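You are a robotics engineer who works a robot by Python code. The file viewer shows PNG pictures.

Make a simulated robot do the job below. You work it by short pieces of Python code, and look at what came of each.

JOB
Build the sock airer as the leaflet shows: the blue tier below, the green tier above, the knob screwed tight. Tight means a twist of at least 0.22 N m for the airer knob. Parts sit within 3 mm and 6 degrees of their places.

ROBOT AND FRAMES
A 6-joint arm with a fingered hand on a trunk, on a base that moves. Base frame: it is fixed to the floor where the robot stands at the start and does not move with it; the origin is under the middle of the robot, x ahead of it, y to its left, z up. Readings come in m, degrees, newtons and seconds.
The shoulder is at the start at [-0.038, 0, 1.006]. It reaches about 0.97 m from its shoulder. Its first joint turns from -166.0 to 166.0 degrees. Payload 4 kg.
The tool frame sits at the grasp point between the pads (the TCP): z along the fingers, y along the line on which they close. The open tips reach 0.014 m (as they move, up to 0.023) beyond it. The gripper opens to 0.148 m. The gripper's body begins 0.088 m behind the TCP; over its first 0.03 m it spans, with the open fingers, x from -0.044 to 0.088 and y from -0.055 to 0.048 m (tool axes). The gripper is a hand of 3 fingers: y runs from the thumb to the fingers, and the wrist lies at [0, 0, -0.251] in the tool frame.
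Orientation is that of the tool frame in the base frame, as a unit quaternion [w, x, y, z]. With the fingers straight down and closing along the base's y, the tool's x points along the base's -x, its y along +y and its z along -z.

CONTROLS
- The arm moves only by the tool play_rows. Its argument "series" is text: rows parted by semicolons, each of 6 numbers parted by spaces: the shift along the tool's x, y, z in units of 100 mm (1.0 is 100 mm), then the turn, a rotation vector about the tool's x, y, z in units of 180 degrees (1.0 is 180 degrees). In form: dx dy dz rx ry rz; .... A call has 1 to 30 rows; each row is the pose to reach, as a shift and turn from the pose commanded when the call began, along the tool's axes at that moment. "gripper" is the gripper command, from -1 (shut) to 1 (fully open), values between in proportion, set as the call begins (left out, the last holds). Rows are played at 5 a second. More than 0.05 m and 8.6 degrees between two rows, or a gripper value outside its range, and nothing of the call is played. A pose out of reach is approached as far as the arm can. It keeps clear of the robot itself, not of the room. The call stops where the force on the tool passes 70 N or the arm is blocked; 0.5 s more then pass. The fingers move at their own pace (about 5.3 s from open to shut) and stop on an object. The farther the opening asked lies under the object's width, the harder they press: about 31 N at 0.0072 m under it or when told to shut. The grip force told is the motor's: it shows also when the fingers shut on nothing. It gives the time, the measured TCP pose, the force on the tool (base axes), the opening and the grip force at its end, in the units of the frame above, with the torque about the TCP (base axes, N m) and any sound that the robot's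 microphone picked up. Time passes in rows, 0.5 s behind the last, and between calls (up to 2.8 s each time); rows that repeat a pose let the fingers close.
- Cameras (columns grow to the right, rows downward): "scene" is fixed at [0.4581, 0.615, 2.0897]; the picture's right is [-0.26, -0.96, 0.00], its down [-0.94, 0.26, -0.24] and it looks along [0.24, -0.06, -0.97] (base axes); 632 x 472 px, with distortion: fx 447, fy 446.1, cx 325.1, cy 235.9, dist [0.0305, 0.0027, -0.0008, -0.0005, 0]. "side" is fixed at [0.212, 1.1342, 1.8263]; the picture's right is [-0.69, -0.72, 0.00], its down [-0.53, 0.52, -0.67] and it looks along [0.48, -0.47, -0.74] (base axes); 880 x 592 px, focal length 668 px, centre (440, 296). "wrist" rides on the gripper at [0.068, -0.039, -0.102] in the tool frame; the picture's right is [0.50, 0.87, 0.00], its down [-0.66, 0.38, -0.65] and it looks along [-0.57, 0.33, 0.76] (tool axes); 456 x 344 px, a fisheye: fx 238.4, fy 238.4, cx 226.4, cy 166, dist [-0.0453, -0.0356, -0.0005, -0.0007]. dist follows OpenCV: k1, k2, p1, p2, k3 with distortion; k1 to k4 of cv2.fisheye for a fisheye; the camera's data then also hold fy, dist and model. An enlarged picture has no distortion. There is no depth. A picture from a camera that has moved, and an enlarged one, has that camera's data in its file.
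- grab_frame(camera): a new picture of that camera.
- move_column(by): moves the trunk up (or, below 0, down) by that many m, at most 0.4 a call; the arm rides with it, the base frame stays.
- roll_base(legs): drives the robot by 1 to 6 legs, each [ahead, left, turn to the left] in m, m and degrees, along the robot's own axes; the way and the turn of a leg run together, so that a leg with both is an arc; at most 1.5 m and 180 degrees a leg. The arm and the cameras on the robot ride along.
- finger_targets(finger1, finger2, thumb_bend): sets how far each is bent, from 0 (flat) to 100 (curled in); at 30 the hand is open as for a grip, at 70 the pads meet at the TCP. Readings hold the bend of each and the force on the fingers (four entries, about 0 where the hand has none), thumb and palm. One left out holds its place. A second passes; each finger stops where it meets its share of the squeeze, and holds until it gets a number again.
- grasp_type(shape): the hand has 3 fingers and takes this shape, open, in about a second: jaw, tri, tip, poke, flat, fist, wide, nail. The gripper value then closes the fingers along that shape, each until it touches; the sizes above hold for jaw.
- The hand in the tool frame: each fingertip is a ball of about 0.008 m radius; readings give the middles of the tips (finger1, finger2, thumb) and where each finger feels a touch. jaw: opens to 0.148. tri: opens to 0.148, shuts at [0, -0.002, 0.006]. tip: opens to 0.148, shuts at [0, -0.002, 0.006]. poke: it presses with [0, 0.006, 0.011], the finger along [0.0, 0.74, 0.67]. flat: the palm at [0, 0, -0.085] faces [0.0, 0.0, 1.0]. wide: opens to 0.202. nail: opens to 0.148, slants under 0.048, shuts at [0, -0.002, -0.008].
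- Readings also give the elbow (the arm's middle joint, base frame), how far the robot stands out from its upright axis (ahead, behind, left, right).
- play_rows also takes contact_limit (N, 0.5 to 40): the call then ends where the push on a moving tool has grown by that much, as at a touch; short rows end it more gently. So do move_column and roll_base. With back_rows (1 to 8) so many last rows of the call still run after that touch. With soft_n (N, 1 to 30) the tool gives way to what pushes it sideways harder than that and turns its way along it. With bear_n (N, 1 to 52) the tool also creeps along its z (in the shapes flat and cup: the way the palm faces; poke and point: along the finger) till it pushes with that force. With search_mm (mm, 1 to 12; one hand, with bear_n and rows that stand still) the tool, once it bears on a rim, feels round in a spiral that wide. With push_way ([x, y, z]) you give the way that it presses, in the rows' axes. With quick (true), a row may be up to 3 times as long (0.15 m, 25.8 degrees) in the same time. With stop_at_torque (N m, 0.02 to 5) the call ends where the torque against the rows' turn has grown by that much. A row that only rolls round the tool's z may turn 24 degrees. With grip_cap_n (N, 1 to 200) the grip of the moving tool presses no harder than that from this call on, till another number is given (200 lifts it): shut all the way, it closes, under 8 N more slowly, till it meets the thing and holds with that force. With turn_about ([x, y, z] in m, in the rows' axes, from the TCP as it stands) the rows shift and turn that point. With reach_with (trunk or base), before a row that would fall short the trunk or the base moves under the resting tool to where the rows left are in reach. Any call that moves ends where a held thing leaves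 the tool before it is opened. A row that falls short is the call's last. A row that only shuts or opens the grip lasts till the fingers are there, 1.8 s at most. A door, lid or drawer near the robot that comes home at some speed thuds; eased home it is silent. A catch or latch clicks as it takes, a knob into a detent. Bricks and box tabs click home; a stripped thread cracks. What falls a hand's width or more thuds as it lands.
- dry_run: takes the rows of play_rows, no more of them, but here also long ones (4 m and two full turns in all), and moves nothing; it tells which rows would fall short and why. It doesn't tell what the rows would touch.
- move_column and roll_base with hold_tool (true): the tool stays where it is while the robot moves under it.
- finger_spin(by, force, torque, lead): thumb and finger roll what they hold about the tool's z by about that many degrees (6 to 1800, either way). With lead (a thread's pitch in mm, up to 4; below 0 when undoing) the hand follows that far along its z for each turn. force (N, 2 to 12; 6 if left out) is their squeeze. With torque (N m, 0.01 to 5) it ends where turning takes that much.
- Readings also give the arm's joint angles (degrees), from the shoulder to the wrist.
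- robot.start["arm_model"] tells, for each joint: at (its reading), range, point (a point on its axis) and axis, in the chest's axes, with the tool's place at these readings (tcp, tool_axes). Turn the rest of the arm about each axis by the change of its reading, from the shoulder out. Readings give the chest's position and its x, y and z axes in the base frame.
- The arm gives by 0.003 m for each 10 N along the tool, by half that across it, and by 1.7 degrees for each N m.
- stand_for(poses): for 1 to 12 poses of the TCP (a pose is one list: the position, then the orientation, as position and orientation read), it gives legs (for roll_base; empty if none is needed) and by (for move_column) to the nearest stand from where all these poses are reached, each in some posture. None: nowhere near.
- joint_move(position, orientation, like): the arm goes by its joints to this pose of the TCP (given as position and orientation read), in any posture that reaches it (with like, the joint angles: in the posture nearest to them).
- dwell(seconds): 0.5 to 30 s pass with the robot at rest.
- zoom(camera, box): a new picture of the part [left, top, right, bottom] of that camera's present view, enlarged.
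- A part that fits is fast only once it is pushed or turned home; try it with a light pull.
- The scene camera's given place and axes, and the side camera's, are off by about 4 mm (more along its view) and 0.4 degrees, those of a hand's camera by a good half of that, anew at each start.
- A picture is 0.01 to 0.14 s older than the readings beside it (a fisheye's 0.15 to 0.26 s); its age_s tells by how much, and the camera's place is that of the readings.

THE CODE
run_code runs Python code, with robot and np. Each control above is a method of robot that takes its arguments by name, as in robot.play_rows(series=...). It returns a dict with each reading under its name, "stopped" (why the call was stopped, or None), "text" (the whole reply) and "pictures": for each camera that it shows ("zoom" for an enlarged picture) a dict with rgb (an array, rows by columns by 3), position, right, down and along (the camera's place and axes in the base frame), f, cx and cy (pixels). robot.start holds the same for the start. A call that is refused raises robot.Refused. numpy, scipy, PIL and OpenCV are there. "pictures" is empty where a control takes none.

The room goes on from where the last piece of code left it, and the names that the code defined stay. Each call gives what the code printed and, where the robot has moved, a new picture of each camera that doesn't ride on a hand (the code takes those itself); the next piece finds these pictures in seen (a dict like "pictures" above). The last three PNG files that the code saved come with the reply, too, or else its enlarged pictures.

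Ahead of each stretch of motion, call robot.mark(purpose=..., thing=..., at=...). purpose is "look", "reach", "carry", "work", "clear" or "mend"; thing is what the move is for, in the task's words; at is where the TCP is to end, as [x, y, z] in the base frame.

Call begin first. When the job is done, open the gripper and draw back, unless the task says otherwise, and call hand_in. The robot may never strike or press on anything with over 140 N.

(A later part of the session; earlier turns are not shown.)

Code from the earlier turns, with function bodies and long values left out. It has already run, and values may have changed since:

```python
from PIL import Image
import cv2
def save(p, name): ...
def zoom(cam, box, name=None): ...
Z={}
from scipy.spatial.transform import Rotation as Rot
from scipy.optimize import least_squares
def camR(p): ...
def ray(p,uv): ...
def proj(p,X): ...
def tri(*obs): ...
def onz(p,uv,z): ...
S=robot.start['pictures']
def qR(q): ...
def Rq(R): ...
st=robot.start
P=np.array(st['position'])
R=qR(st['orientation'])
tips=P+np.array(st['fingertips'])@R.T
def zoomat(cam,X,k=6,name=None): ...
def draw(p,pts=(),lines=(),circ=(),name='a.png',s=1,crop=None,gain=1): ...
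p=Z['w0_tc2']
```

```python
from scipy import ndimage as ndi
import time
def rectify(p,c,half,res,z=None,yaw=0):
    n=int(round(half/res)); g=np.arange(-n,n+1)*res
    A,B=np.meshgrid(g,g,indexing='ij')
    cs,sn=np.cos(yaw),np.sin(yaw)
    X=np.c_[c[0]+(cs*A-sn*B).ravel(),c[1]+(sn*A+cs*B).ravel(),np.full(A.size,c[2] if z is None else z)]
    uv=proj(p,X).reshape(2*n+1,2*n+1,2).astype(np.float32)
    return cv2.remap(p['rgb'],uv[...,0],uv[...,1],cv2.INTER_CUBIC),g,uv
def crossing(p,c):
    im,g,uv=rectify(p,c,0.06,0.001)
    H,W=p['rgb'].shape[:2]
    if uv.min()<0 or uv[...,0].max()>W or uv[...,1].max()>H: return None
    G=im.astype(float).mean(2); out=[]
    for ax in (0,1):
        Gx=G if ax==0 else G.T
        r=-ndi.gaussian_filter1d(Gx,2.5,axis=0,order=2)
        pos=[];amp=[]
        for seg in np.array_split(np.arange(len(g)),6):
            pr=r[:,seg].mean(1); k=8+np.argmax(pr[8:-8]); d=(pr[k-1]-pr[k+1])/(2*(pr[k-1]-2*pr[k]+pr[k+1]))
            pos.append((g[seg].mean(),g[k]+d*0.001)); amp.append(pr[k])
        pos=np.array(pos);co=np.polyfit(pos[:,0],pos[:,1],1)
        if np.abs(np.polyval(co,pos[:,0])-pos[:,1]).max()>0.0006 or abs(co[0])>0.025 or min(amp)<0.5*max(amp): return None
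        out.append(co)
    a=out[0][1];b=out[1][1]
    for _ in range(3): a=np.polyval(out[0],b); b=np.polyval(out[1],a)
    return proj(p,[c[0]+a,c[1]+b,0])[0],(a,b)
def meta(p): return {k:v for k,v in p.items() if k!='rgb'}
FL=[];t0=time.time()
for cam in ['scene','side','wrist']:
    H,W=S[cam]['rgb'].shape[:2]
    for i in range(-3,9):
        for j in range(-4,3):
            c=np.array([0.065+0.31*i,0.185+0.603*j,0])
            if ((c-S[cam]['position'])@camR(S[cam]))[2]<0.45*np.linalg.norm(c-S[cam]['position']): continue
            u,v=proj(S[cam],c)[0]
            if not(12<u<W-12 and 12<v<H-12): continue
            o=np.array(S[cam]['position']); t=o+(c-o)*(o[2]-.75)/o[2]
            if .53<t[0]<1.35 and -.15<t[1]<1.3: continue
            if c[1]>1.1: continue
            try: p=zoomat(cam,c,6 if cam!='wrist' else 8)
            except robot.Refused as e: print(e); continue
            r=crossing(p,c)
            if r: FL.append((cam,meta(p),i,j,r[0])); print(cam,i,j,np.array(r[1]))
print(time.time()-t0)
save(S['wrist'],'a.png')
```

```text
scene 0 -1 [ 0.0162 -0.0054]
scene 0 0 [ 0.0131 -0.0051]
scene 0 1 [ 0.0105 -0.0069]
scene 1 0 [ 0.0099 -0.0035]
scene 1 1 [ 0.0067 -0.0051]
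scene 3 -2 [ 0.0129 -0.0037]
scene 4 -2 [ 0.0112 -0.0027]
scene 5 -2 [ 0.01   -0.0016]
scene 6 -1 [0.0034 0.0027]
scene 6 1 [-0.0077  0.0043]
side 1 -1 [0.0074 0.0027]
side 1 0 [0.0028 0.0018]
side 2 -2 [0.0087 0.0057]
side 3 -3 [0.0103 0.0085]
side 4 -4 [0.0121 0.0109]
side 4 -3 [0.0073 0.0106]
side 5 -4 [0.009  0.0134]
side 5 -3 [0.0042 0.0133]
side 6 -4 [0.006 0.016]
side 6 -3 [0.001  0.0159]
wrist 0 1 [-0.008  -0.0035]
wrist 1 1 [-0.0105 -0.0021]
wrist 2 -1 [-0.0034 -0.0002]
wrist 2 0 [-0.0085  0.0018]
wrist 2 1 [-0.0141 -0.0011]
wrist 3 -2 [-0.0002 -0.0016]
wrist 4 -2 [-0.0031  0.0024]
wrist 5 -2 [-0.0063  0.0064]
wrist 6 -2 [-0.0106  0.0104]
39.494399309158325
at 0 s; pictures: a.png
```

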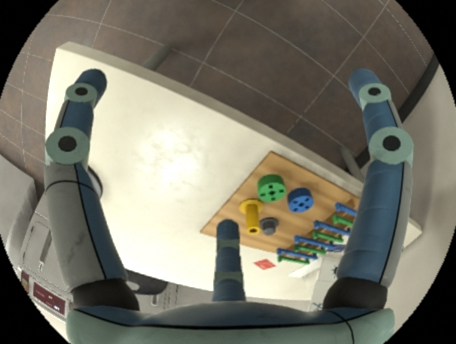

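```python
PAR={'c_scene':np.zeros(6),'c_side':np.zeros(6),'c_wrist':np.zeros(6),'grid':np.array([0.065,0.185,0.31,0.603,0.])}
def camname(p):
    if np.linalg.norm(p['position']-S['scene']['position'])<1e-3: return 'scene'
    if np.linalg.norm(p['position']-S['side']['position'])<1e-3: return 'side'
    return 'wrist'
def cor(p,par=None):
    par=par or PAR
    if '_R' not in p: p['_R']=camR(p); p['_n']=camname(p)
    c=par['c_'+p['_n']]; R0=p['_R']; R=R0@Rot.from_rotvec(c[3:]).as_matrix()
    q=dict(p); q['position']=p['position']+R0@c[:3]; q['right'],q['down'],q['along']=R.T; q['cx']=p['cx']-.5;q['cy']=p['cy']-.5; q['R']=R
    return q
def pj(p,X,par=None):
    q=cor(p,par)
    if q.get('model'): return proj(q,X)
    c=(np.atleast_2d(X)-q['position'])@q['R']
    return c[:,:2]/c[:,2:]*q['f']+[q['cx'],q['cy']]
def solve(keys,resfun,loss='soft_l1',show=True,par=None):
    par=PAR if par is None else par
    sz=[len(par[k]) for k in keys]; x0=np.concatenate([par[k] for k in keys])
    def un(x):
        d=dict(par);i=0
        for k,s in zip(keys,sz): d[k]=x[i:i+s];i+=s
        return d
    r=least_squares(lambda x:np.concatenate([np.ravel(a) for a in resfun(un(x))]),x0,loss=loss,x_scale='jac')
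    par.update(un(r.x))
    sd=np.sqrt(np.diag(np.linalg.pinv(r.jac.T@r.jac)))
    if show:
        i=0
        for k,s in zip(keys,sz): print(k,par[k],'+-',sd[i:i+s]*1000);i+=s
        print('rms',np.sqrt(np.mean(r.fun**2)),len(r.fun))
    return r
def Rz(a): return np.array([[np.cos(a),-np.sin(a),0],[np.sin(a),np.cos(a),0],[0,0,1.]])
def res_prior(par):
    o=[]
    for c,s in (('scene',1),('side',1),('wrist',.55)):
        o.append(par['c_'+c]/(s*np.array([.003,.003,.005,.005,.005,.005])))
    return o
def res_floor(par):
    g=par['grid'];o=[]
    for cam,p,i,j,uv in FL:
        X=np.array([g[0],g[1],0])+Rz(g[4])@np.array([g[2]*i,g[3]*j,0])
        o.append((pj(p,X,par)[0]-uv)/0.7)
    return o
PT={'blue':[(Z['scene_parts'],(256,354)),(Z['side_parts'],(465,430)),(Z['w0_parts'],(668/2-.25,395/2-.25))],
'green':[(Z['scene_parts'],(419.5,307.5)),(Z['side_parts'],(622,291)),(Z['w0_parts'],(429/2-.25,296/2-.25))],
'sleeve':[(Z['scene_parts'],(372,137)),(Z['side_parts'],(447,90)),(Z['w0_parts'],(290/2-.25,590/2-.25))],
'studtop':[(Z['scene_stand'],(458,67)),(Z['side_stand'],(501,54))],
'shoulder':[(Z['scene_stand'],(334,205)),(Z['side_stand'],(445,305))]}
for k,o in PT.items(): PAR['p_'+k]=tri(*o)[0]
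def res_pts(par): return [(pj(p,par['p_'+k],par)[0]-uv)/1. for k,o in PT.items() for p,uv in o]
r=solve(['c_scene','c_side','c_wrist','grid']+['p_'+k for k in PT],lambda par:res_prior(par)+res_floor(par)+res_pts(par))
print(r.fun.round(1))
for n,u,v in [('tc1',(469,33.5),(484,109.5)),('tc2',(561,256),(740,247))]:
    print(n,tri((cor(S['scene']),u),(cor(S['side']),v)))
draw(cor(Z['scene_hand0']),circ=[(t,.008) for t in tips],name='a.png',s=1.5)
draw(cor(Z['side_hand0']),circ=[(t,.008) for t in tips],name='b.png');
```

```text
c_scene [ 0.0003  0.0006 -0.0031 -0.0043 -0.0038 -0.    ] +- [1.7879 1.6869 4.2925 0.4915 0.7297 2.045 ]
c_side [-0.001   0.0007 -0.004  -0.0002 -0.0006  0.0012] +- [2.1317 1.6962 4.1711 0.337  1.4567 1.6567]
c_wrist [-0.0006 -0.0007  0.004  -0.0069  0.001   0.0017] +- [1.5175 1.5211 2.9767 1.4418 1.4835 1.6092]
grid [0.0698 0.1887 0.3071 0.6022 0.0068] +- [2.6402 1.949  0.6171 1.2176 2.1051]
p_blue [0.613  0.4723 0.7952] +- [1.9096 1.8187 1.6851]
p_green [0.6136 0.3872 0.7952] +- [1.9385 1.7846 1.7164]
p_sleeve [0.6947 0.3925 0.8392] +- [1.9044 1.8664 1.7638]
p_studtop [ 0.858  -0.0278  1.0372] +- [2.3633 2.6285 2.5073]
p_shoulder [ 0.8581 -0.028   0.8804] +- [2.3584 2.6488 2.4308]
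rms 0.38211133709849243 102
[ 0.1  0.2 -0.6 -0.9 -0.8 -0.  -0.3  0.2 -0.8 -0.  -0.1  0.2 -0.4 -0.4  1.4 -2.5  0.4  0.6 -0.4  0.1  0.1 -0.3  0.2  0.4  0.2 -0.2  0.   0.2  0.2
  0.2 -0.1 -0.1  0.   0.1  0.  -0.  -0.1 -0.1  0.   0.2 -0.1  0.1 -0.  -0.1  0.  -0.2  0.1 -0.1 -0.3  0.2  0.1 -0.1 -0.1  0.1  0.1 -0.   0.1  0.1
 -0.3 -0.  -0.1  0.   0.1  0.2 -0.5 -0.4  0.4  0.6  0.3  0.1 -0.  -0.1  0.1 -0.1  0.  -0.2 -0.3 -0.4  0.3  0.1  0.1 -0.1  0.1  0.1 -0.1 -0.1  0.1
 -0.  -0.1  0.   0.  -0.1 -0.  -0.1 -0.  -0.   0.   0.   0.2  0.2 -0.3 -0.1]
tc1 (array([ 1.3379, -0.1334,  0.754 ]), [0.0016951272746869208, 0.001695127274687009])
tc2 (array([ 0.5281, -0.1344,  0.761 ]), [0.0019218566034402138, 0.0019218566034401232])
at 0 s; pictures: a.png, b.png
```

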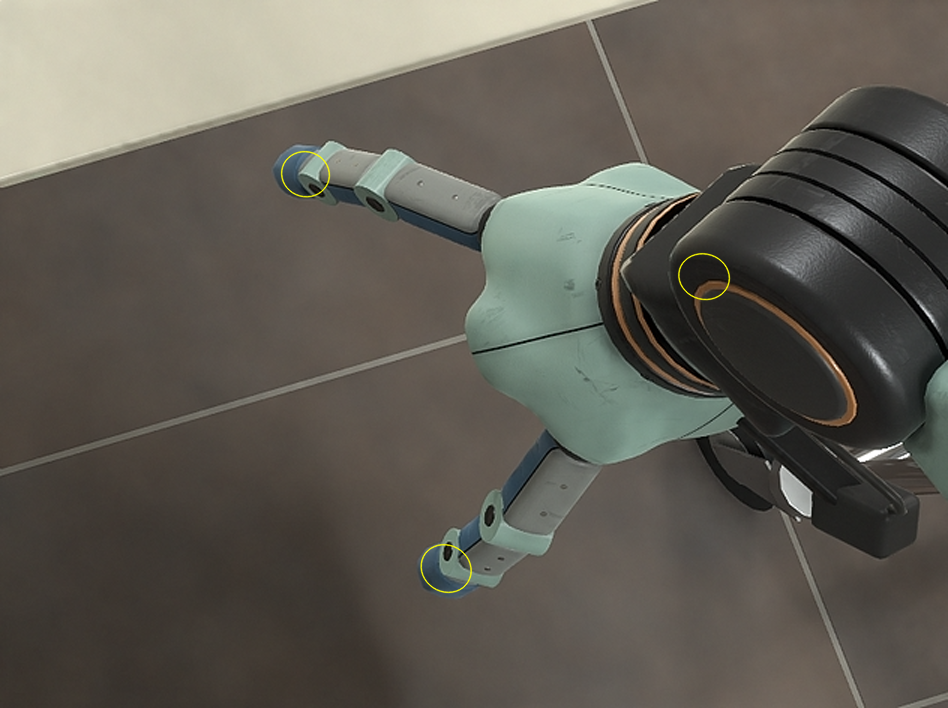

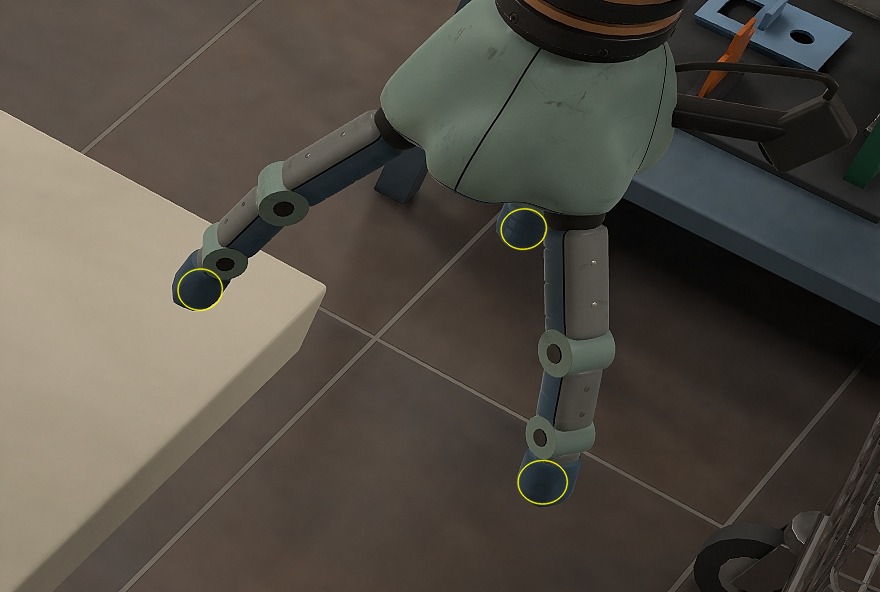

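```python
def seg(a,b,n=4,m=0.2):
    a,b=np.array(a,float),np.array(b,float); t=np.linspace(m,1-m,n)[:,None]
    return np.c_[a+(b-a)*t,np.tile((b-a)/np.linalg.norm(b-a),(n,1))]
def circle(c,r,n=36,a0=0,a1=2*np.pi):
    t=a0+(np.arange(n)+.5)/n*(a1-a0)
    return np.c_[c[0]+r*np.cos(t),c[1]+r*np.sin(t),np.full(n,c[2]),-np.sin(t),np.cos(t),np.zeros(n)]
def square(c,s,yaw,n=4,m=0.2):
    k=[np.array(c)+Rz(yaw)@np.array([a,b,0])*s/2 for a,b in ((1,1),(-1,1),(-1,-1),(1,-1))]
    return np.vstack([seg(k[i],k[(i+1)%4],n,m) for i in range(4)])
def xf(E,R,t): return np.c_[E[:,:3]@R.T+t,E[:,3:6]@R.T]
def pose6(v):
    R=Rz(v[3])
    if len(v)>4: R=Rot.from_rotvec([v[4],v[5],0]).as_matrix()@R
    return R,np.array(v[:3])
def hub_local(d,green,rim=True,bore=True,socks=(0,1,2,3)):
    E=[]
    if bore: E.append(square([0,0,0],d[1],np.pi/4 if green else 0))
    for k in socks: E.append(square(Rz(k*np.pi/2)@[d[3],0,0],d[2],0))
    if rim: E.append(circle([0,0,0],d[0]))
    return np.vstack(E)
def hub_model(key,green,**kw): return lambda par,C: xf(hub_local(par['hubdim'],green,**kw),*pose6(par[key]))
def measure(p,model,rng=4,thr=2.0,sig=0.8,keep=None,par=None):
    par=par or PAR
    q=cor(p,par);E=model(par,q['position'])
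    uv=pj(p,E[:,:3],par);t=pj(p,E[:,:3]+1e-4*E[:,3:6],par)-uv;t/=np.linalg.norm(t,axis=1)[:,None]+1e-12;n=np.c_[t[:,1],-t[:,0]]
    s=np.arange(-rng-3,rng+3.01,.25);w=np.arange(-2,2.1,1.)
    Q=uv[:,None,None]+s[None,:,None,None]*n[:,None,None]+w[None,None,:,None]*t[:,None,None]
    im=p['rgb'].astype(float);H,W=im.shape[:2]
    prof=np.stack([ndi.map_coordinates(im[...,c],[Q[...,1],Q[...,0]],order=1,mode='nearest').mean(2) for c in range(3)],-1)
    g=np.linalg.norm(ndi.gaussian_filter1d(prof,sig*4,axis=1,order=1),axis=2)*4
    idx=[];pts=[]
    for i in range(len(E)):
        if not(3<uv[i,0]<W-4 and 3<uv[i,1]<H-4): continue
        gi=g[i,12:-12];k=np.argmax(gi)
        if k==0 or k==len(gi)-1 or gi[k]<thr: continue
        if keep is not None and not keep(i,prof[i,k+2],prof[i,k+22],E[i]): continue
        d=(gi[k-1]-gi[k+1])/(2*(gi[k-1]-2*gi[k]+gi[k+1])); idx.append(i);pts.append(uv[i]+(s[k+12]+d*.25)*n[i])
    idx=np.array(idx,int)
    return dict(p=p,model=model,idx=idx,pts=np.array(pts).reshape(-1,2),n=n[idx],sd=0.5)
def res_edge(m,par):
    if len(m['idx'])==0: return np.zeros(0)
    q=cor(m['p'],par);X=m['model'](par,q['position'])[m['idx'],:3]
    c=(X-q['position'])@q['R'];uv=c[:,:2]/c[:,2:]*q['f']+[q['cx'],q['cy']]
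    return ((uv-m['pts'])*m['n']).sum(1)/m['sd']
def showm(ms,name=None,s=2,crop=None,gain=1.3,par=None,pad=25):
    par=par or PAR
    p=ms[0]['p'];im=np.clip(p['rgb'].astype(float)*gain,0,255).astype(np.uint8)
    U=[pj(p,m['model'](par,cor(p,par)['position'])[:,:3],par) for m in ms]
    x0=y0=0
    if crop is True: A=np.vstack(U);crop=[*(A.min(0)-pad),*(A.max(0)+pad)]
    if crop is not None: x0,y0,x1,y1=[max(int(c),0) for c in crop];im=im[y0:y1,x0:x1]
    if s>20: s=s/max(im.shape[:2])
    im=cv2.resize(im,None,fx=s,fy=s,interpolation=cv2.INTER_CUBIC)
    f=lambda uv:tuple(int(round(k*16)) for k in ((np.asarray(uv)-[x0,y0]+.5)*s-.5))
    for m,u in zip(ms,U):
        for a in u: cv2.circle(im,f(a),20,(255,0,0),-1,cv2.LINE_AA,4)
        for a in m['pts']: cv2.circle(im,f(a),12,(255,255,0),-1,cv2.LINE_AA,4)
    if name: Image.fromarray(im).save(name)
    return im
def hcat(ims,name):
    h=max(i.shape[0] for i in ims); Image.fromarray(np.hstack([np.pad(i,((0,h-i.shape[0]),(0,4),(0,0))) for i in ims])).save(name)
q=cor(Z['scene_parts'])
for k,c,pts in (('blue',PAR['p_blue'],[(244,316),(293,343),(267,391),(217,365)]),('green',PAR['p_green'],[(437,274),(455,327),(401,341),(385,288)])):
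    X=np.array([onz(q,u,c[2]) for u in pts]);d=X-X.mean(0);print(k,np.linalg.norm(d,axis=1),np.degrees(np.arctan2(d[:,1],d[:,0])))
    PAR['h_'+k]=np.r_[c,np.arctan2(d[0,1],d[0,0])]
PAR['hubdim']=np.array([0.03,0.0125,0.0095,0.02])
for rng in (4,2):
    MH=[measure(Z[v],hub_model('h_'+k,k=='green'),rng) for v in ('scene_parts','side_parts','w0_parts') for k in ('blue','green')]
    r=solve(['h_blue','h_green','hubdim'],lambda par:[res_edge(m,par) for m in MH])
for i,n in enumerate('abc'): showm(MH[2*i:2*i+2],n+'.png',900,True)
```

```text
blue [0.0195 0.0195 0.0193 0.0198] [   0.2519  -89.5131 -178.8866   91.1743]
green [0.0192 0.0199 0.0194 0.0195] [ -44.189  -134.8915  134.6353   44.5606]
h_blue [0.6131 0.4723 0.7953 0.0068] +- [0.0312 0.0297 0.0448 3.933 ]
h_green [ 0.6137  0.3873  0.7953 -0.779 ] +- [0.0322 0.0312 0.0475 3.9824]
hubdim [0.0294 0.0125 0.0094 0.0195] +- [0.0184 0.0517 0.0831 0.0596]
rms 1.7087403510751076 696
h_blue [0.6131 0.4723 0.7953 0.0067] +- [0.0311 0.0295 0.0446 3.9396]
h_green [ 0.6137  0.3873  0.7953 -0.7789] +- [0.0321 0.031  0.0472 4.0026]
hubdim [0.0294 0.0125 0.0094 0.0195] +- [0.0182 0.0518 0.0833 0.0597]
rms 1.583656580006465 695
at 0 s; pictures: a.png, b.png, c.png
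```

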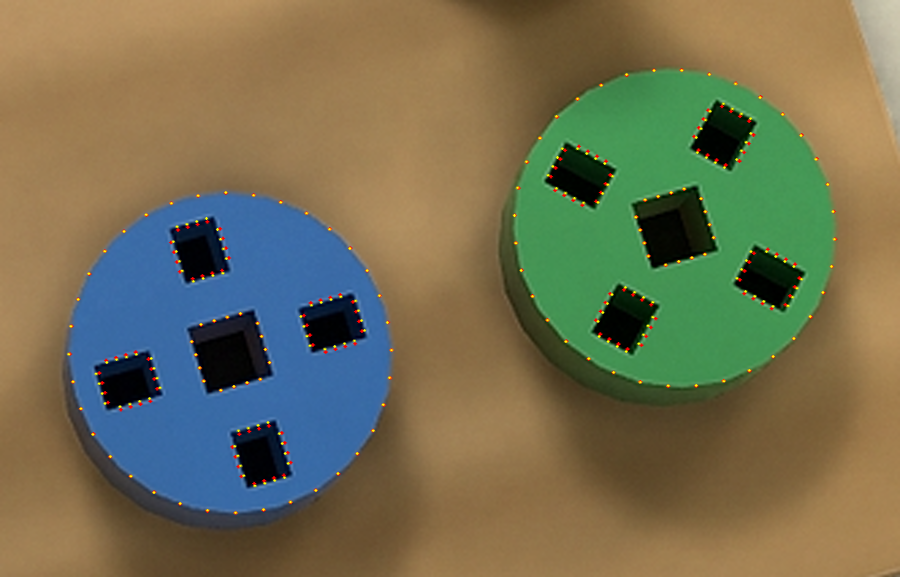

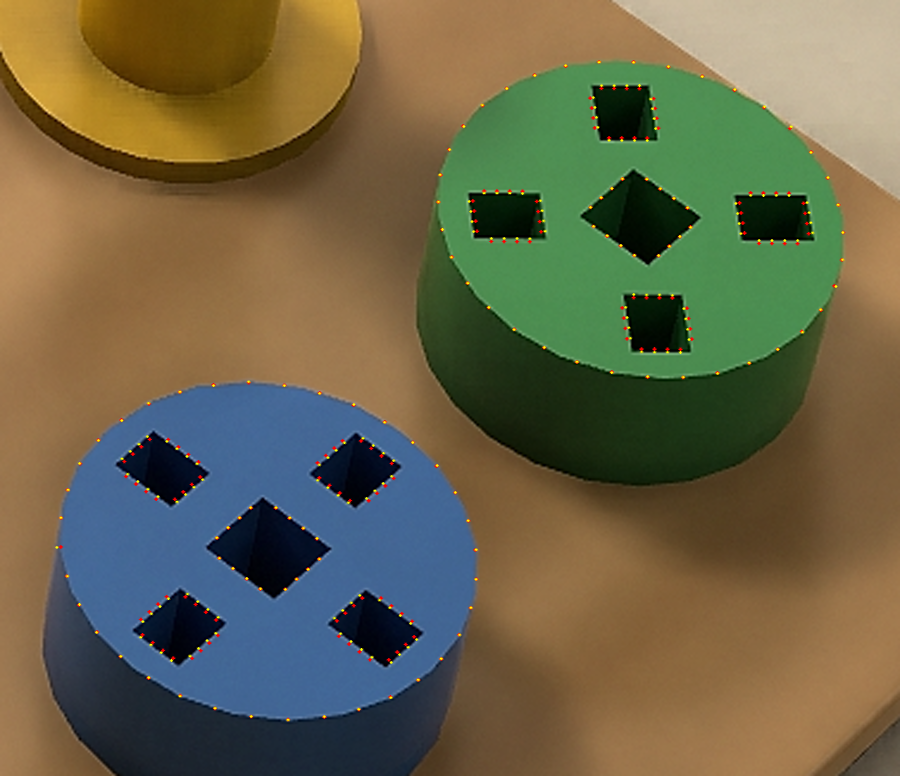

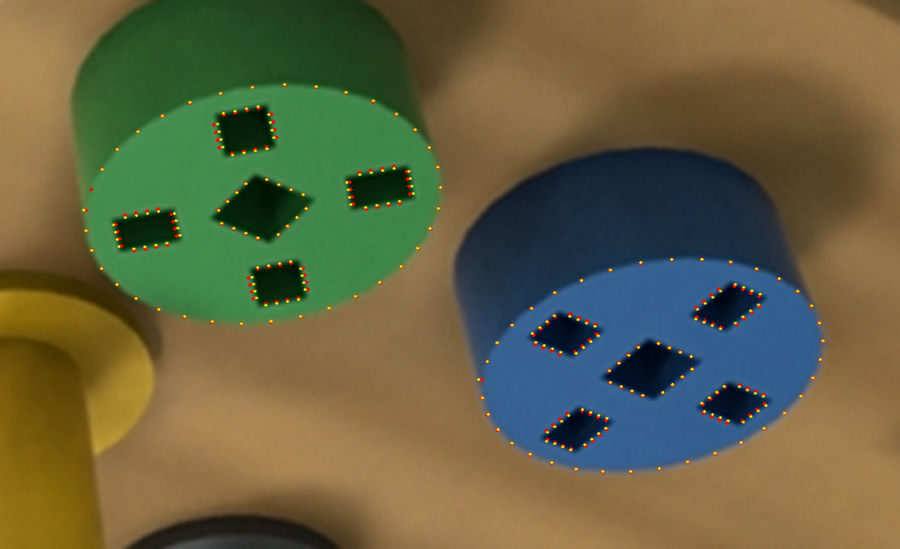

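```python
def rect(c,sx,sy,yaw,n=4,m=0.2):
    k=[np.array(c)+Rz(yaw)@np.array([a*sx,b*sy,0])/2 for a,b in ((1,1),(-1,1),(-1,-1),(1,-1))]
    return np.vstack([seg(k[i],k[(i+1)%4],n,m) for i in range(4)])
from functools import lru_cache
@lru_cache(256)
def _hub_local(d,green,rim,bore,socks):
    E=[]
    if bore: E.append(square([0,0,0],d[1],np.pi/4 if green else 0))
    for k in socks: E.append(rect(Rz(k*np.pi/2)@[d[3],0,0],d[2],d[4],k*np.pi/2))
    if rim: E.append(circle([0,0,0],d[0]))
    return np.vstack(E)
def hub_local(d,green,rim=True,bore=True,socks=(0,1,2,3)): return _hub_local(tuple(d),green,rim,bore,tuple(socks))
PAR['hubdim']=np.r_[PAR['hubdim'][:4],0.0086]
for rng in (3,2):
    MH=[measure(Z[v],hub_model('h_'+k,k=='green'),rng) for v in ('scene_parts','side_parts','w0_parts') for k in ('blue','green')]
    r=solve(['h_blue','h_green','hubdim'],lambda par:[res_edge(m,par) for m in MH])
Z['side_post']=zoomat('side',[0.865,-0.039,0.95],6)
Z['scene_post']=zoomat('scene',[0.865,-0.039,0.95],6)
def crop(p,X,half,s,gain=1.3):
    u,v=pj(p,X)[0]; return draw(p,crop=[u-half,v-half,u+half,v+half],s=s,name=None,gain=gain)
T=PAR['p_studtop'];Sh=PAR['p_shoulder']
hcat([crop(Z[k],T-[0,0,.02],50,6) for k in ('side_post','scene_post')],'a.png')
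hcat([crop(Z[k],Sh+[0,0,.005],50,6) for k in ('side_post','scene_post')],'b.png')
Z['side_peg']=zoom('side',[400,400,547,499])
draw(Z['side_peg'],crop=[350,300,550,460],s=5,name='c.png',gain=1.8);
```

```text
h_blue [0.6131 0.4723 0.7953 0.0068] +- [0.0219 0.0213 0.0332 1.2873]
h_green [ 0.6137  0.3873  0.7953 -0.7788] +- [0.0216 0.022  0.0349 1.2958]
hubdim [0.0294 0.0125 0.0104 0.0195 0.0084] +- [0.0182 0.0514 0.0359 0.018  0.0362]
rms 0.3417426178670116 695
h_blue [0.6131 0.4723 0.7953 0.0067] +- [0.0219 0.0213 0.0331 1.2854]
h_green [ 0.6137  0.3873  0.7953 -0.7788] +- [0.0217 0.022  0.0349 1.3001]
hubdim [0.0294 0.0125 0.0104 0.0195 0.0084] +- [0.0182 0.0514 0.0359 0.0179 0.0363]
rms 0.3410134002739938 695
at 0 s; pictures: a.png, b.png, c.png
```

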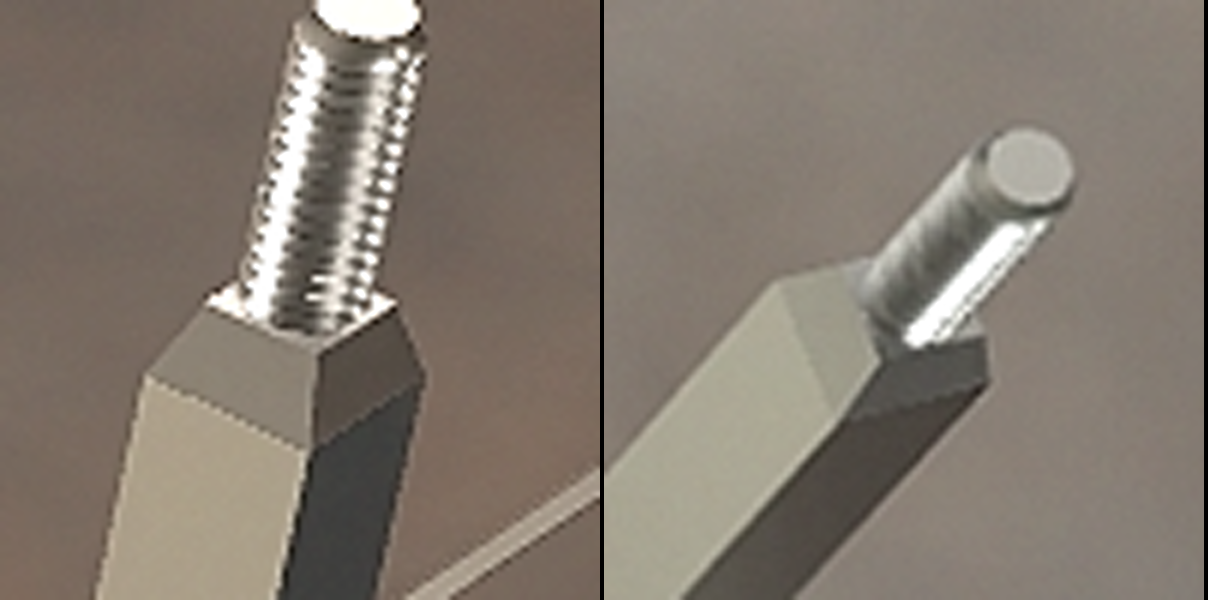

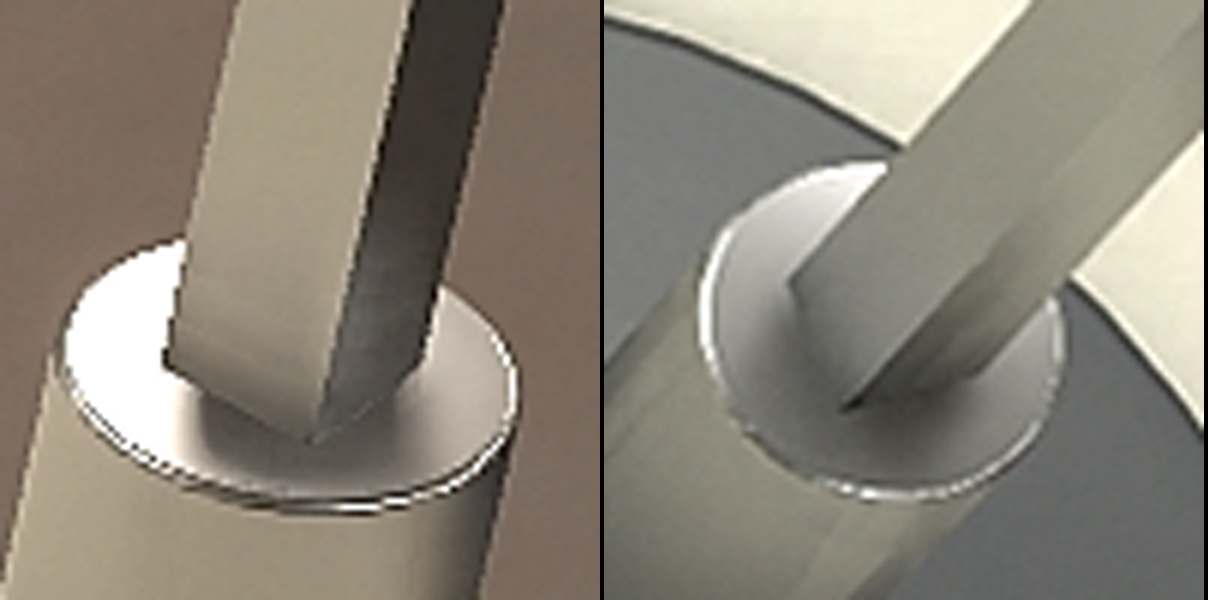

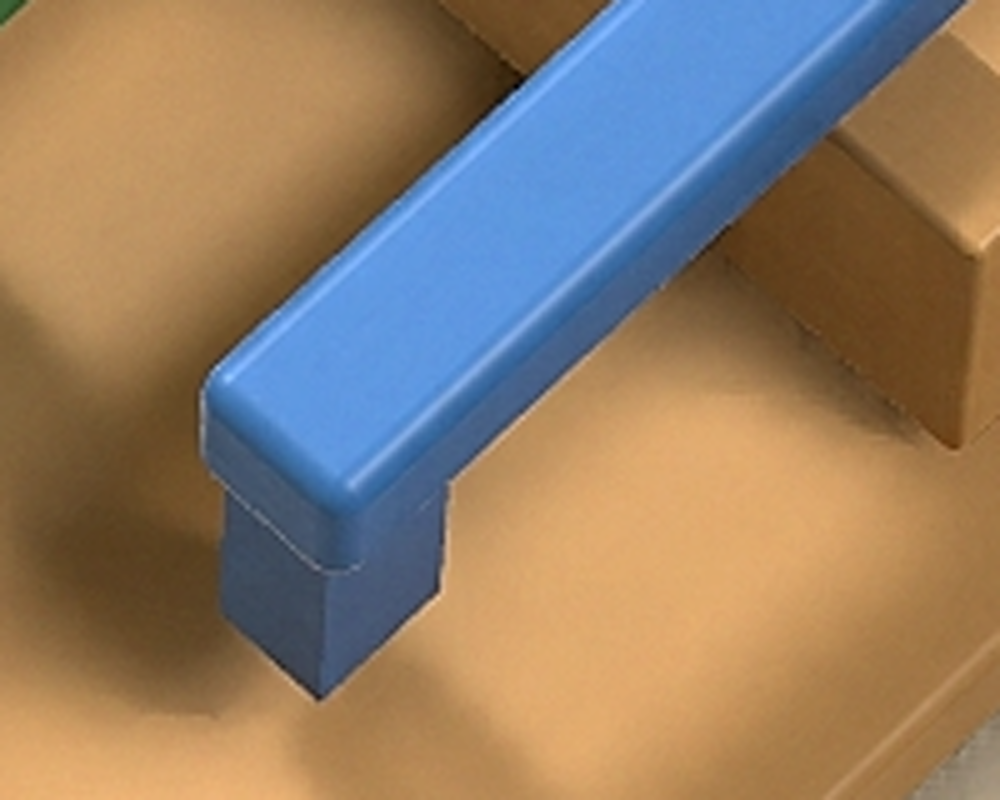

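```python
def cylsil(c,r,z0,z1,C,n=4,m=0.15):
    d=np.array(C[:2])-c[:2];L=np.linalg.norm(d);a=np.arctan2(d[1],d[0]);b=np.arccos(r/L)
    return np.vstack([seg([c[0]+r*np.cos(a+s*b),c[1]+r*np.sin(a+s*b),z0],[c[0]+r*np.cos(a+s*b),c[1]+r*np.sin(a+s*b),z1],n,m) for s in (1,-1)])
def arc(c,r,C,near=True,n=12,w=1.4):
    a=np.arctan2(C[1]-c[1],C[0]-c[0])+(0 if near else np.pi); return circle(c,r,n,a-w,a+w)
# post: pose = x,y,z(chamfer bottom),yaw ; dims: side, top side, chamfer h, stud r, stud top h, shoulder depth, shoulder r
def post_model(key='post',low=True):
    def f(par,C):
        R,t=pose6(par[key]);d=par['postdim'];Cl=R.T@(C-t);E=[]
        cs=[(1,1),(-1,1),(-1,-1),(1,-1)]
        vis=[(Cl[0]*(cs[i][0]+cs[(i+1)%4][0])+Cl[1]*(cs[i][1]+cs[(i+1)%4][1]))>0 for i in range(4)]
        for i,(a,b) in enumerate(cs):
            if vis[i] or vis[i-1]:
                if low: E.append(seg([a*d[0]/2,b*d[0]/2,0],[a*d[0]/2,b*d[0]/2,-0.125],14,.03))
                E.append(seg([a*d[0]/2,b*d[0]/2,0],[a*d[1]/2,b*d[1]/2,d[2]],2,.3))
            if vis[i]:
                a2,b2=cs[(i+1)%4];E.append(seg([a*d[0]/2,b*d[0]/2,0],[a2*d[0]/2,b2*d[0]/2,0],4))
                E.append(seg([a*d[1]/2,b*d[1]/2,d[2]],[a2*d[1]/2,b2*d[1]/2,d[2]],2,.15))
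        E.append(cylsil(np.zeros(3),d[3],d[2]+.004,d[4],Cl,4))
        E.append(circle([0,0,d[4]],d[7],12))
        if low:
            E.append(circle([0,0,-d[5]],d[6]-.0004,24)); E.append(cylsil(np.zeros(3),d[6],-d[5]-.07,-d[5],Cl,8))
        return xf(np.vstack(E),R,t)
    return f
def cropuv(p,X,half,s,uv): 
    u,v=pj(p,X)[0]; return np.array([int(u-half),int(v-half)])+(np.array(uv)+.5)/s-.5
a,b=Z['side_post'],Z['scene_post'];X0=T-[0,0,.02]
K=[tri((cor(a),cropuv(a,X0,50,6,u)),(cor(b),cropuv(b,X0,50,6,(v[0]-604,v[1]))))[0] for u,v in (((144,377),(779,284)),((310,450),(842,421)),((427,378),(990,380)),((318,352),(888,359)))]
print(K)
e=K[0]-K[1];PAR['post']=np.r_[(K[0]+K[2])/2,np.arctan2(e[1],e[0])];PAR['postdim']=np.array([.012,.008,.006,.004,T[2]-K[0][2],K[0][2]-Sh[2],.015,.003])
for rng in (4,2):
    MP=[measure(Z[v],post_model(),rng) for v in ('scene_post','side_post')]
    r=solve(['post','postdim'],lambda par:[res_edge(m,par) for m in MP])
hcat([showm([m],None,900,True) for m in MP],'a.png')
# sleeve: top centre; dims: r_out, r_in, height to flange top, flange r, flange t
def sleeve_model(key='sleeve',flange=True):
    def f(par,C):
        v=par[key];R,t=pose6(np.r_[v[:3],0,v[3:]]);d=par['sleevedim'];Cl=R.T@(C-t)
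        E=[circle([0,0,0],d[0],24),circle([0,0,0],d[1],24),cylsil(np.zeros(3),d[0],-d[2],0,Cl,8)]
        if flange: E+=[arc([0,0,-d[2]],d[3],Cl,True,20,2.2),arc([0,0,-d[2]-d[4]],d[3],Cl,True,10,1.2)]
        return xf(np.vstack(E),R,t)
    return f
PAR['sleeve']=PAR['p_sleeve'].copy();PAR['sleevedim']=np.array([.0148,.009,.068,.028,.004])
for rng in (6,3,2):
    MS=[measure(Z[v],sleeve_model(),rng) for v in ('scene_parts','side_parts','w0_parts')]
    r=solve(['sleeve','sleevedim'],lambda par:[res_edge(m,par) for m in MS],show=rng==2)
hcat([showm([m],None,500,True) for m in MS],'b.png')
hcat([crop(Z[k],[.733,.473,.785],h,250/h,2.2) for k,h in (('scene_parts',65),('side_parts',90),('w0_parts',50))],'c.png')
```

```text
[array([ 0.8642, -0.022 ,  1.0118]), array([ 0.8524, -0.0224,  1.012 ]), array([ 0.8526, -0.0343,  1.0117]), array([ 0.8545, -0.0245,  1.0169])]
post [ 0.8583 -0.0278  1.0122  0.0096] +- [0.0725 0.1203 0.1341 4.8298]
postdim [0.0121 0.0079 0.0052 0.0034 0.0251 0.1317 0.0149 0.0029] +- [0.0406 0.2135 0.2504 0.19   0.1072 0.1345 0.0367 0.0506]
rms 1.5203766847089228 222
post [ 0.8582 -0.0278  1.0122  0.0102] +- [0.0639 0.1054 0.1239 4.7791]
postdim [0.0121 0.008  0.0051 0.0037 0.025  0.1316 0.0149 0.0029] +- [0.0403 0.1719 0.175  0.0994 0.1028 0.1277 0.0359 0.0496]
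rms 1.0603743804585248 226
sleeve [0.695  0.3925 0.8393] +- [0.0278 0.027  0.0456]
sleevedim [0.0149 0.0088 0.0651 0.0279 0.005 ] +- [0.0266 0.0306 0.0927 0.0374 0.119 ]
rms 0.8521678592967769 276
at 0 s; pictures: a.png, b.png, c.png
```

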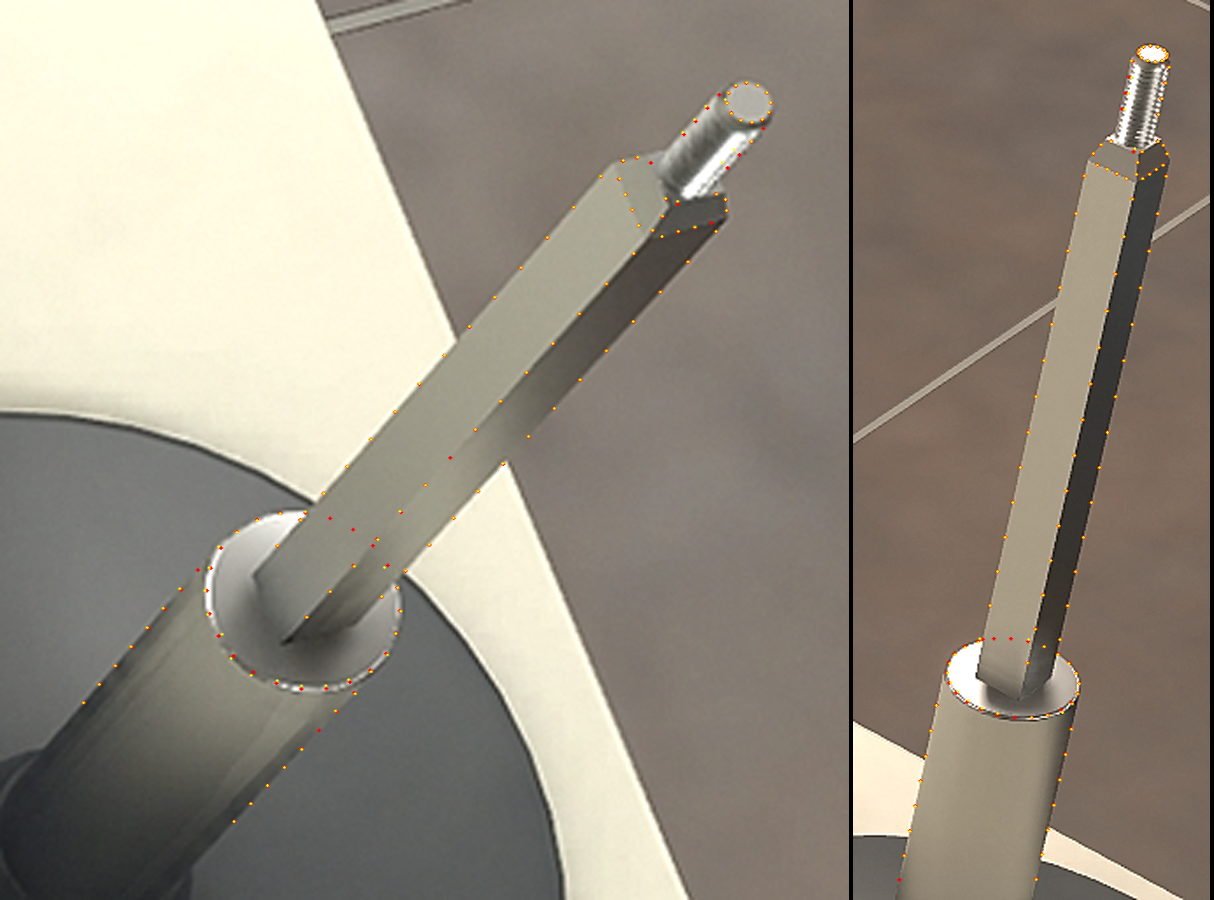

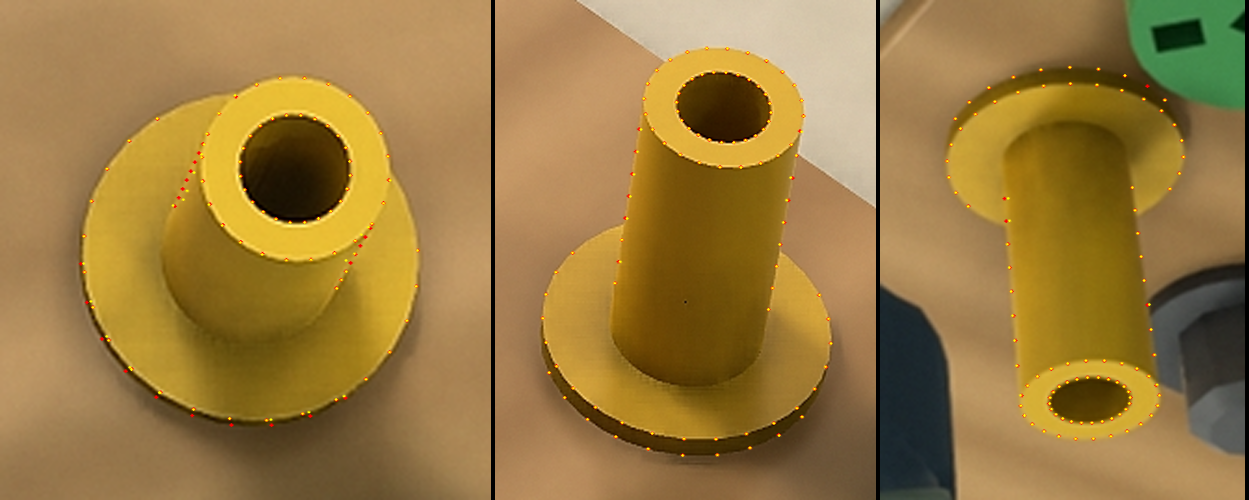

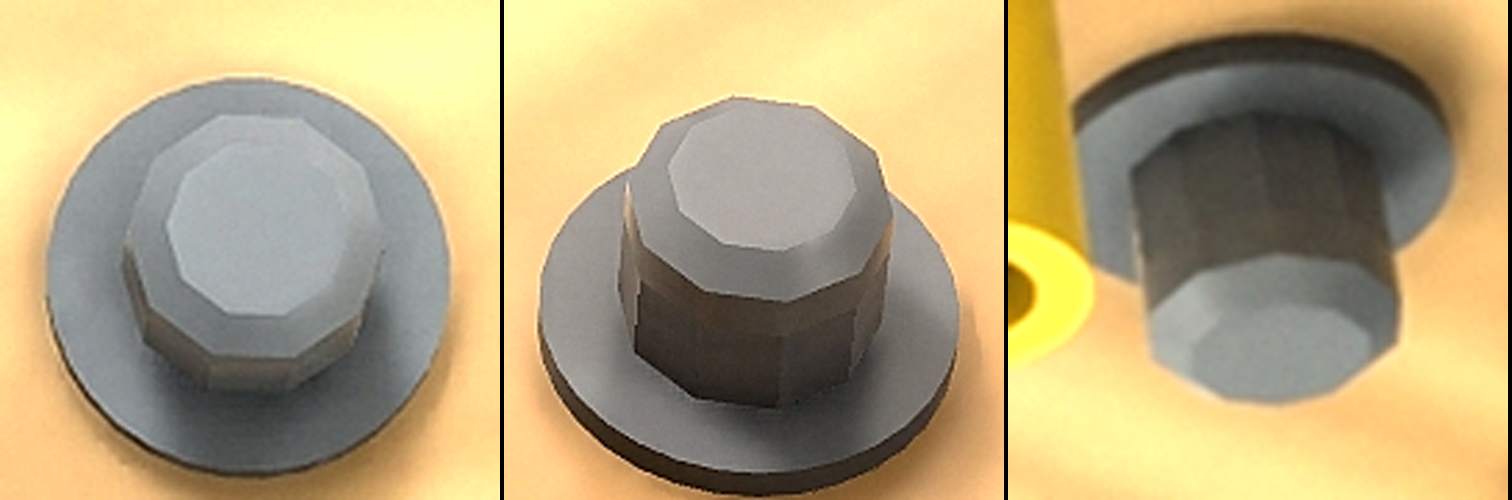

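```python
def box_edges(lo,hi,r,C,axes=(0,1,2),n=(10,2,2),inner=False,span=None,m=0.2):
    # outline edges of a box with rounded edges; always 2 (3 with inner) edges per axis
    lo=np.array(lo,float)+r;hi=np.array(hi,float)-r;c=(lo+hi)/2;h=(hi-lo)/2;E=[]
    for ax in axes:
        i,j=[k for k in range(3) if k!=ax]
        cor_=np.array([[c[i]+a*h[i],c[j]+b*h[j]] for a in(-1,1) for b in(-1,1)]);C2=np.array([C[i],C[j]])
        v=np.array([c[i],c[j]])-C2;v/=np.linalg.norm(v);w=np.array([-v[1],v[0]]);D=cor_-C2;ang=np.arctan2(D@w,D@v)
        o=np.argsort(ang);ks=[(o[0],-1),(o[3],1)]
        if inner: ks.append((min(o[1:3],key=lambda k:D[k]@v),0))
        for k,s in ks:
            d=D[k]/np.linalg.norm(D[k]);q=cor_[k]+s*r*np.array([-d[1],d[0]])
            a=np.zeros(3);a[[i,j]]=q;b=a.copy();a[ax]=lo[ax];b[ax]=hi[ax];mm=m
            if span is not None and ax==0: a[0],b[0]=span;mm=0
            E.append(seg(a,b,n[ax],mm))
    return E
# armdim: width, thickness, r, back overhang, L blue, L green, tip length, tip height, peg x, peg y, peg depth
PAR['armdim']=np.array([.012,.009,.0015,.006,.168,.133,.008,.012,.010,.008,.016])
def arm_model(key,green,peg=True,tip=True,span=None,n=14):
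    def f(par,C):
        R,t=pose6(par[key]);w,h,r,bk,Lb,Lg,tl,th,px,py,pd=par['armdim'];L=Lg if green else Lb;Cl=R.T@(C-t)
        E=box_edges([-bk,-w/2,0],[L,w/2,h],r,Cl,(0,),(n,0,0),span=span or (.012,L-.022))
        if peg:
            for ax in(1,2):
                e=box_edges([-bk,-w/2,0],[L,w/2,h],r,Cl,(ax,),(0,4,3));E.append(min(e,key=lambda a:(round(a[0,0],2),-a[0,2])))
            E+=box_edges([-px/2,-py/2,-pd],[px/2,py/2,-pd*.3],0,Cl,(2,),(0,0,4),inner=True)
            for ax in(0,1):
                e=box_edges([-px/2,-py/2,-pd],[px/2,py/2,0],0,Cl,(ax,),(4,4,0));E.append(min(e,key=lambda a:a[0,2]))
        if tip:
            E+=box_edges([L-tl,-w/2,h+.003],[L,w/2,h+th],r,Cl,(2,),(0,0,2))
            for ax in(0,1):
                e=box_edges([L-tl,-w/2,0],[L,w/2,h+th],r,Cl,(ax,),(2,3,0));E.append(max(e,key=lambda a:(round(a[0,2],2),a[0,0])))
        return xf(np.vstack(E),R,t)
    return f
qa=cor(Z['scene_arms']);qb=cor(Z['side_arms2'])
print(tri((qa,(447,350)),(qb,(719,181))),tri((qa,(392,314)),(qb,(570,174))))
print(tri((qa,(236,411)),(qb,(374,515))))
ends=[((236,411),(447,350)),((224,363),(392,314)),((212,316),(420,256)),((201,270),(366,223)),((190,225),(395,167)),((178,181),(341,134)),((167,137),(371,79)),((156,95),(318,48))]
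for e in ends: print(onz(qa,e[0],.8),onz(qa,e[1],.812))
```

```text
(array([0.5695, 0.5562, 0.8158]), [0.0001247482375156231, 0.0001247482375156418]) (array([0.6083, 0.5903, 0.8139]), [0.00012615236578583907, 0.00012615236578587482])
(array([0.5687, 0.7279, 0.8019]), [0.00019779970184172191, 0.00019779970184159162])
[0.5687 0.728  0.8   ] [0.5698 0.556  0.812 ]
[0.6075 0.7282 0.8   ] [0.6084 0.5902 0.812 ]
[0.6461 0.7286 0.8   ] [0.647  0.5566 0.812 ]
[0.6843 0.7284 0.8   ] [0.684  0.5912 0.812 ]
[0.7221 0.7284 0.8   ] [0.7221 0.5569 0.812 ]
[0.7599 0.7294 0.8   ] [0.76   0.5919 0.812 ]
[0.798  0.7296 0.8   ] [0.7981 0.5565 0.812 ]
[0.835  0.7302 0.8   ] [0.8351 0.5917 0.812 ]
at 0 s; pictures: none, as the robot has not moved
```

```python
def isblue(c): return c[2]>c[0]*1.35 and c[2]>c[1]*1.1
def isgreen(c): return c[1]>c[0]*1.25 and c[1]>c[2]*1.25
def keepcol(green):
    f=isgreen if green else isblue
    return lambda i,a,b,e: f(a) or f(b)
xs=[0.5687,0.6075,0.6458,0.6838,0.7218,0.7597,0.7977,0.835]
PAR['armdim']=np.array([.012,.009,.0015,.006,.170,.135,.008,.012,.010,.008,.018])
AP={}
for i,x in enumerate(xs):
    PAR[f'a{i}']=np.array([x,0.7228+.00026*i,0.7935,-np.pi/2+.0068])
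    AP[i]=[zoomat(c,[x+.005,0.635 if i%2==0 else .65,.79],6) for c in('scene','side')]
for rng in (6,3,2):
    MA={i:[measure(p,arm_model(f'a{i}',i%2),rng,keep=keepcol(i%2)) for p in AP[i]] for i in range(8)}
    r=solve(['a0','a1','a2','a3','armdim'],lambda par:[res_edge(m,par) for i in range(4) for m in MA[i]],show=rng==2)
    for i in range(4,8): solve([f'a{i}'],lambda par:[res_edge(m,par) for m in MA[i]],show=rng==2)
showm(MA[0][:1],'a.png',1300,True);showm(MA[0][1:],'b.png',1200,True);showm(MA[7][1:],'c.png',1000,True);
```

```text
a0 [ 0.5684  0.7221  0.7933 -1.5638] +- [0.0524 0.0676 0.1589 0.3994]
a1 [ 0.6066  0.7222  0.7929 -1.5642] +- [0.0521 0.0595 0.1474 0.5432]
a2 [ 0.6446  0.7225  0.7929 -1.5644] +- [0.0547 0.0599 0.1496 0.4342]
a3 [ 0.6825  0.7227  0.7929 -1.564 ] +- [0.0579 0.0539 0.1458 0.5981]
armdim [0.0116 0.0103 0.0016 0.0064 0.1699 0.135  0.0077 0.0119 0.01   0.0081 0.0168] +- [0.0676 0.1727 0.1515 0.0598 0.0821 0.0756 0.1302 0.1254 0.0662 0.0658 0.1404]
rms 0.6154908395412709 451
a4 [ 0.7206  0.723   0.7929 -1.5644] +- [0.0564 0.045  0.1183 0.409 ]
rms 0.40700884456678277 115
a5 [ 0.7584  0.7234  0.7932 -1.5639] +- [0.0601 0.0439 0.1164 0.564 ]
rms 0.5486652479572092 119
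a6 [ 0.7964  0.7236  0.7932 -1.5641] +- [0.0658 0.0456 0.1225 0.4522]
rms 0.47743169109699807 116
a7 [ 0.8346  0.7238  0.793  -1.5637] +- [0.0692 0.0436 0.1247 0.6458]
rms 0.5539131245861445 117
at 0 s; pictures: a.png, b.png, c.png
```

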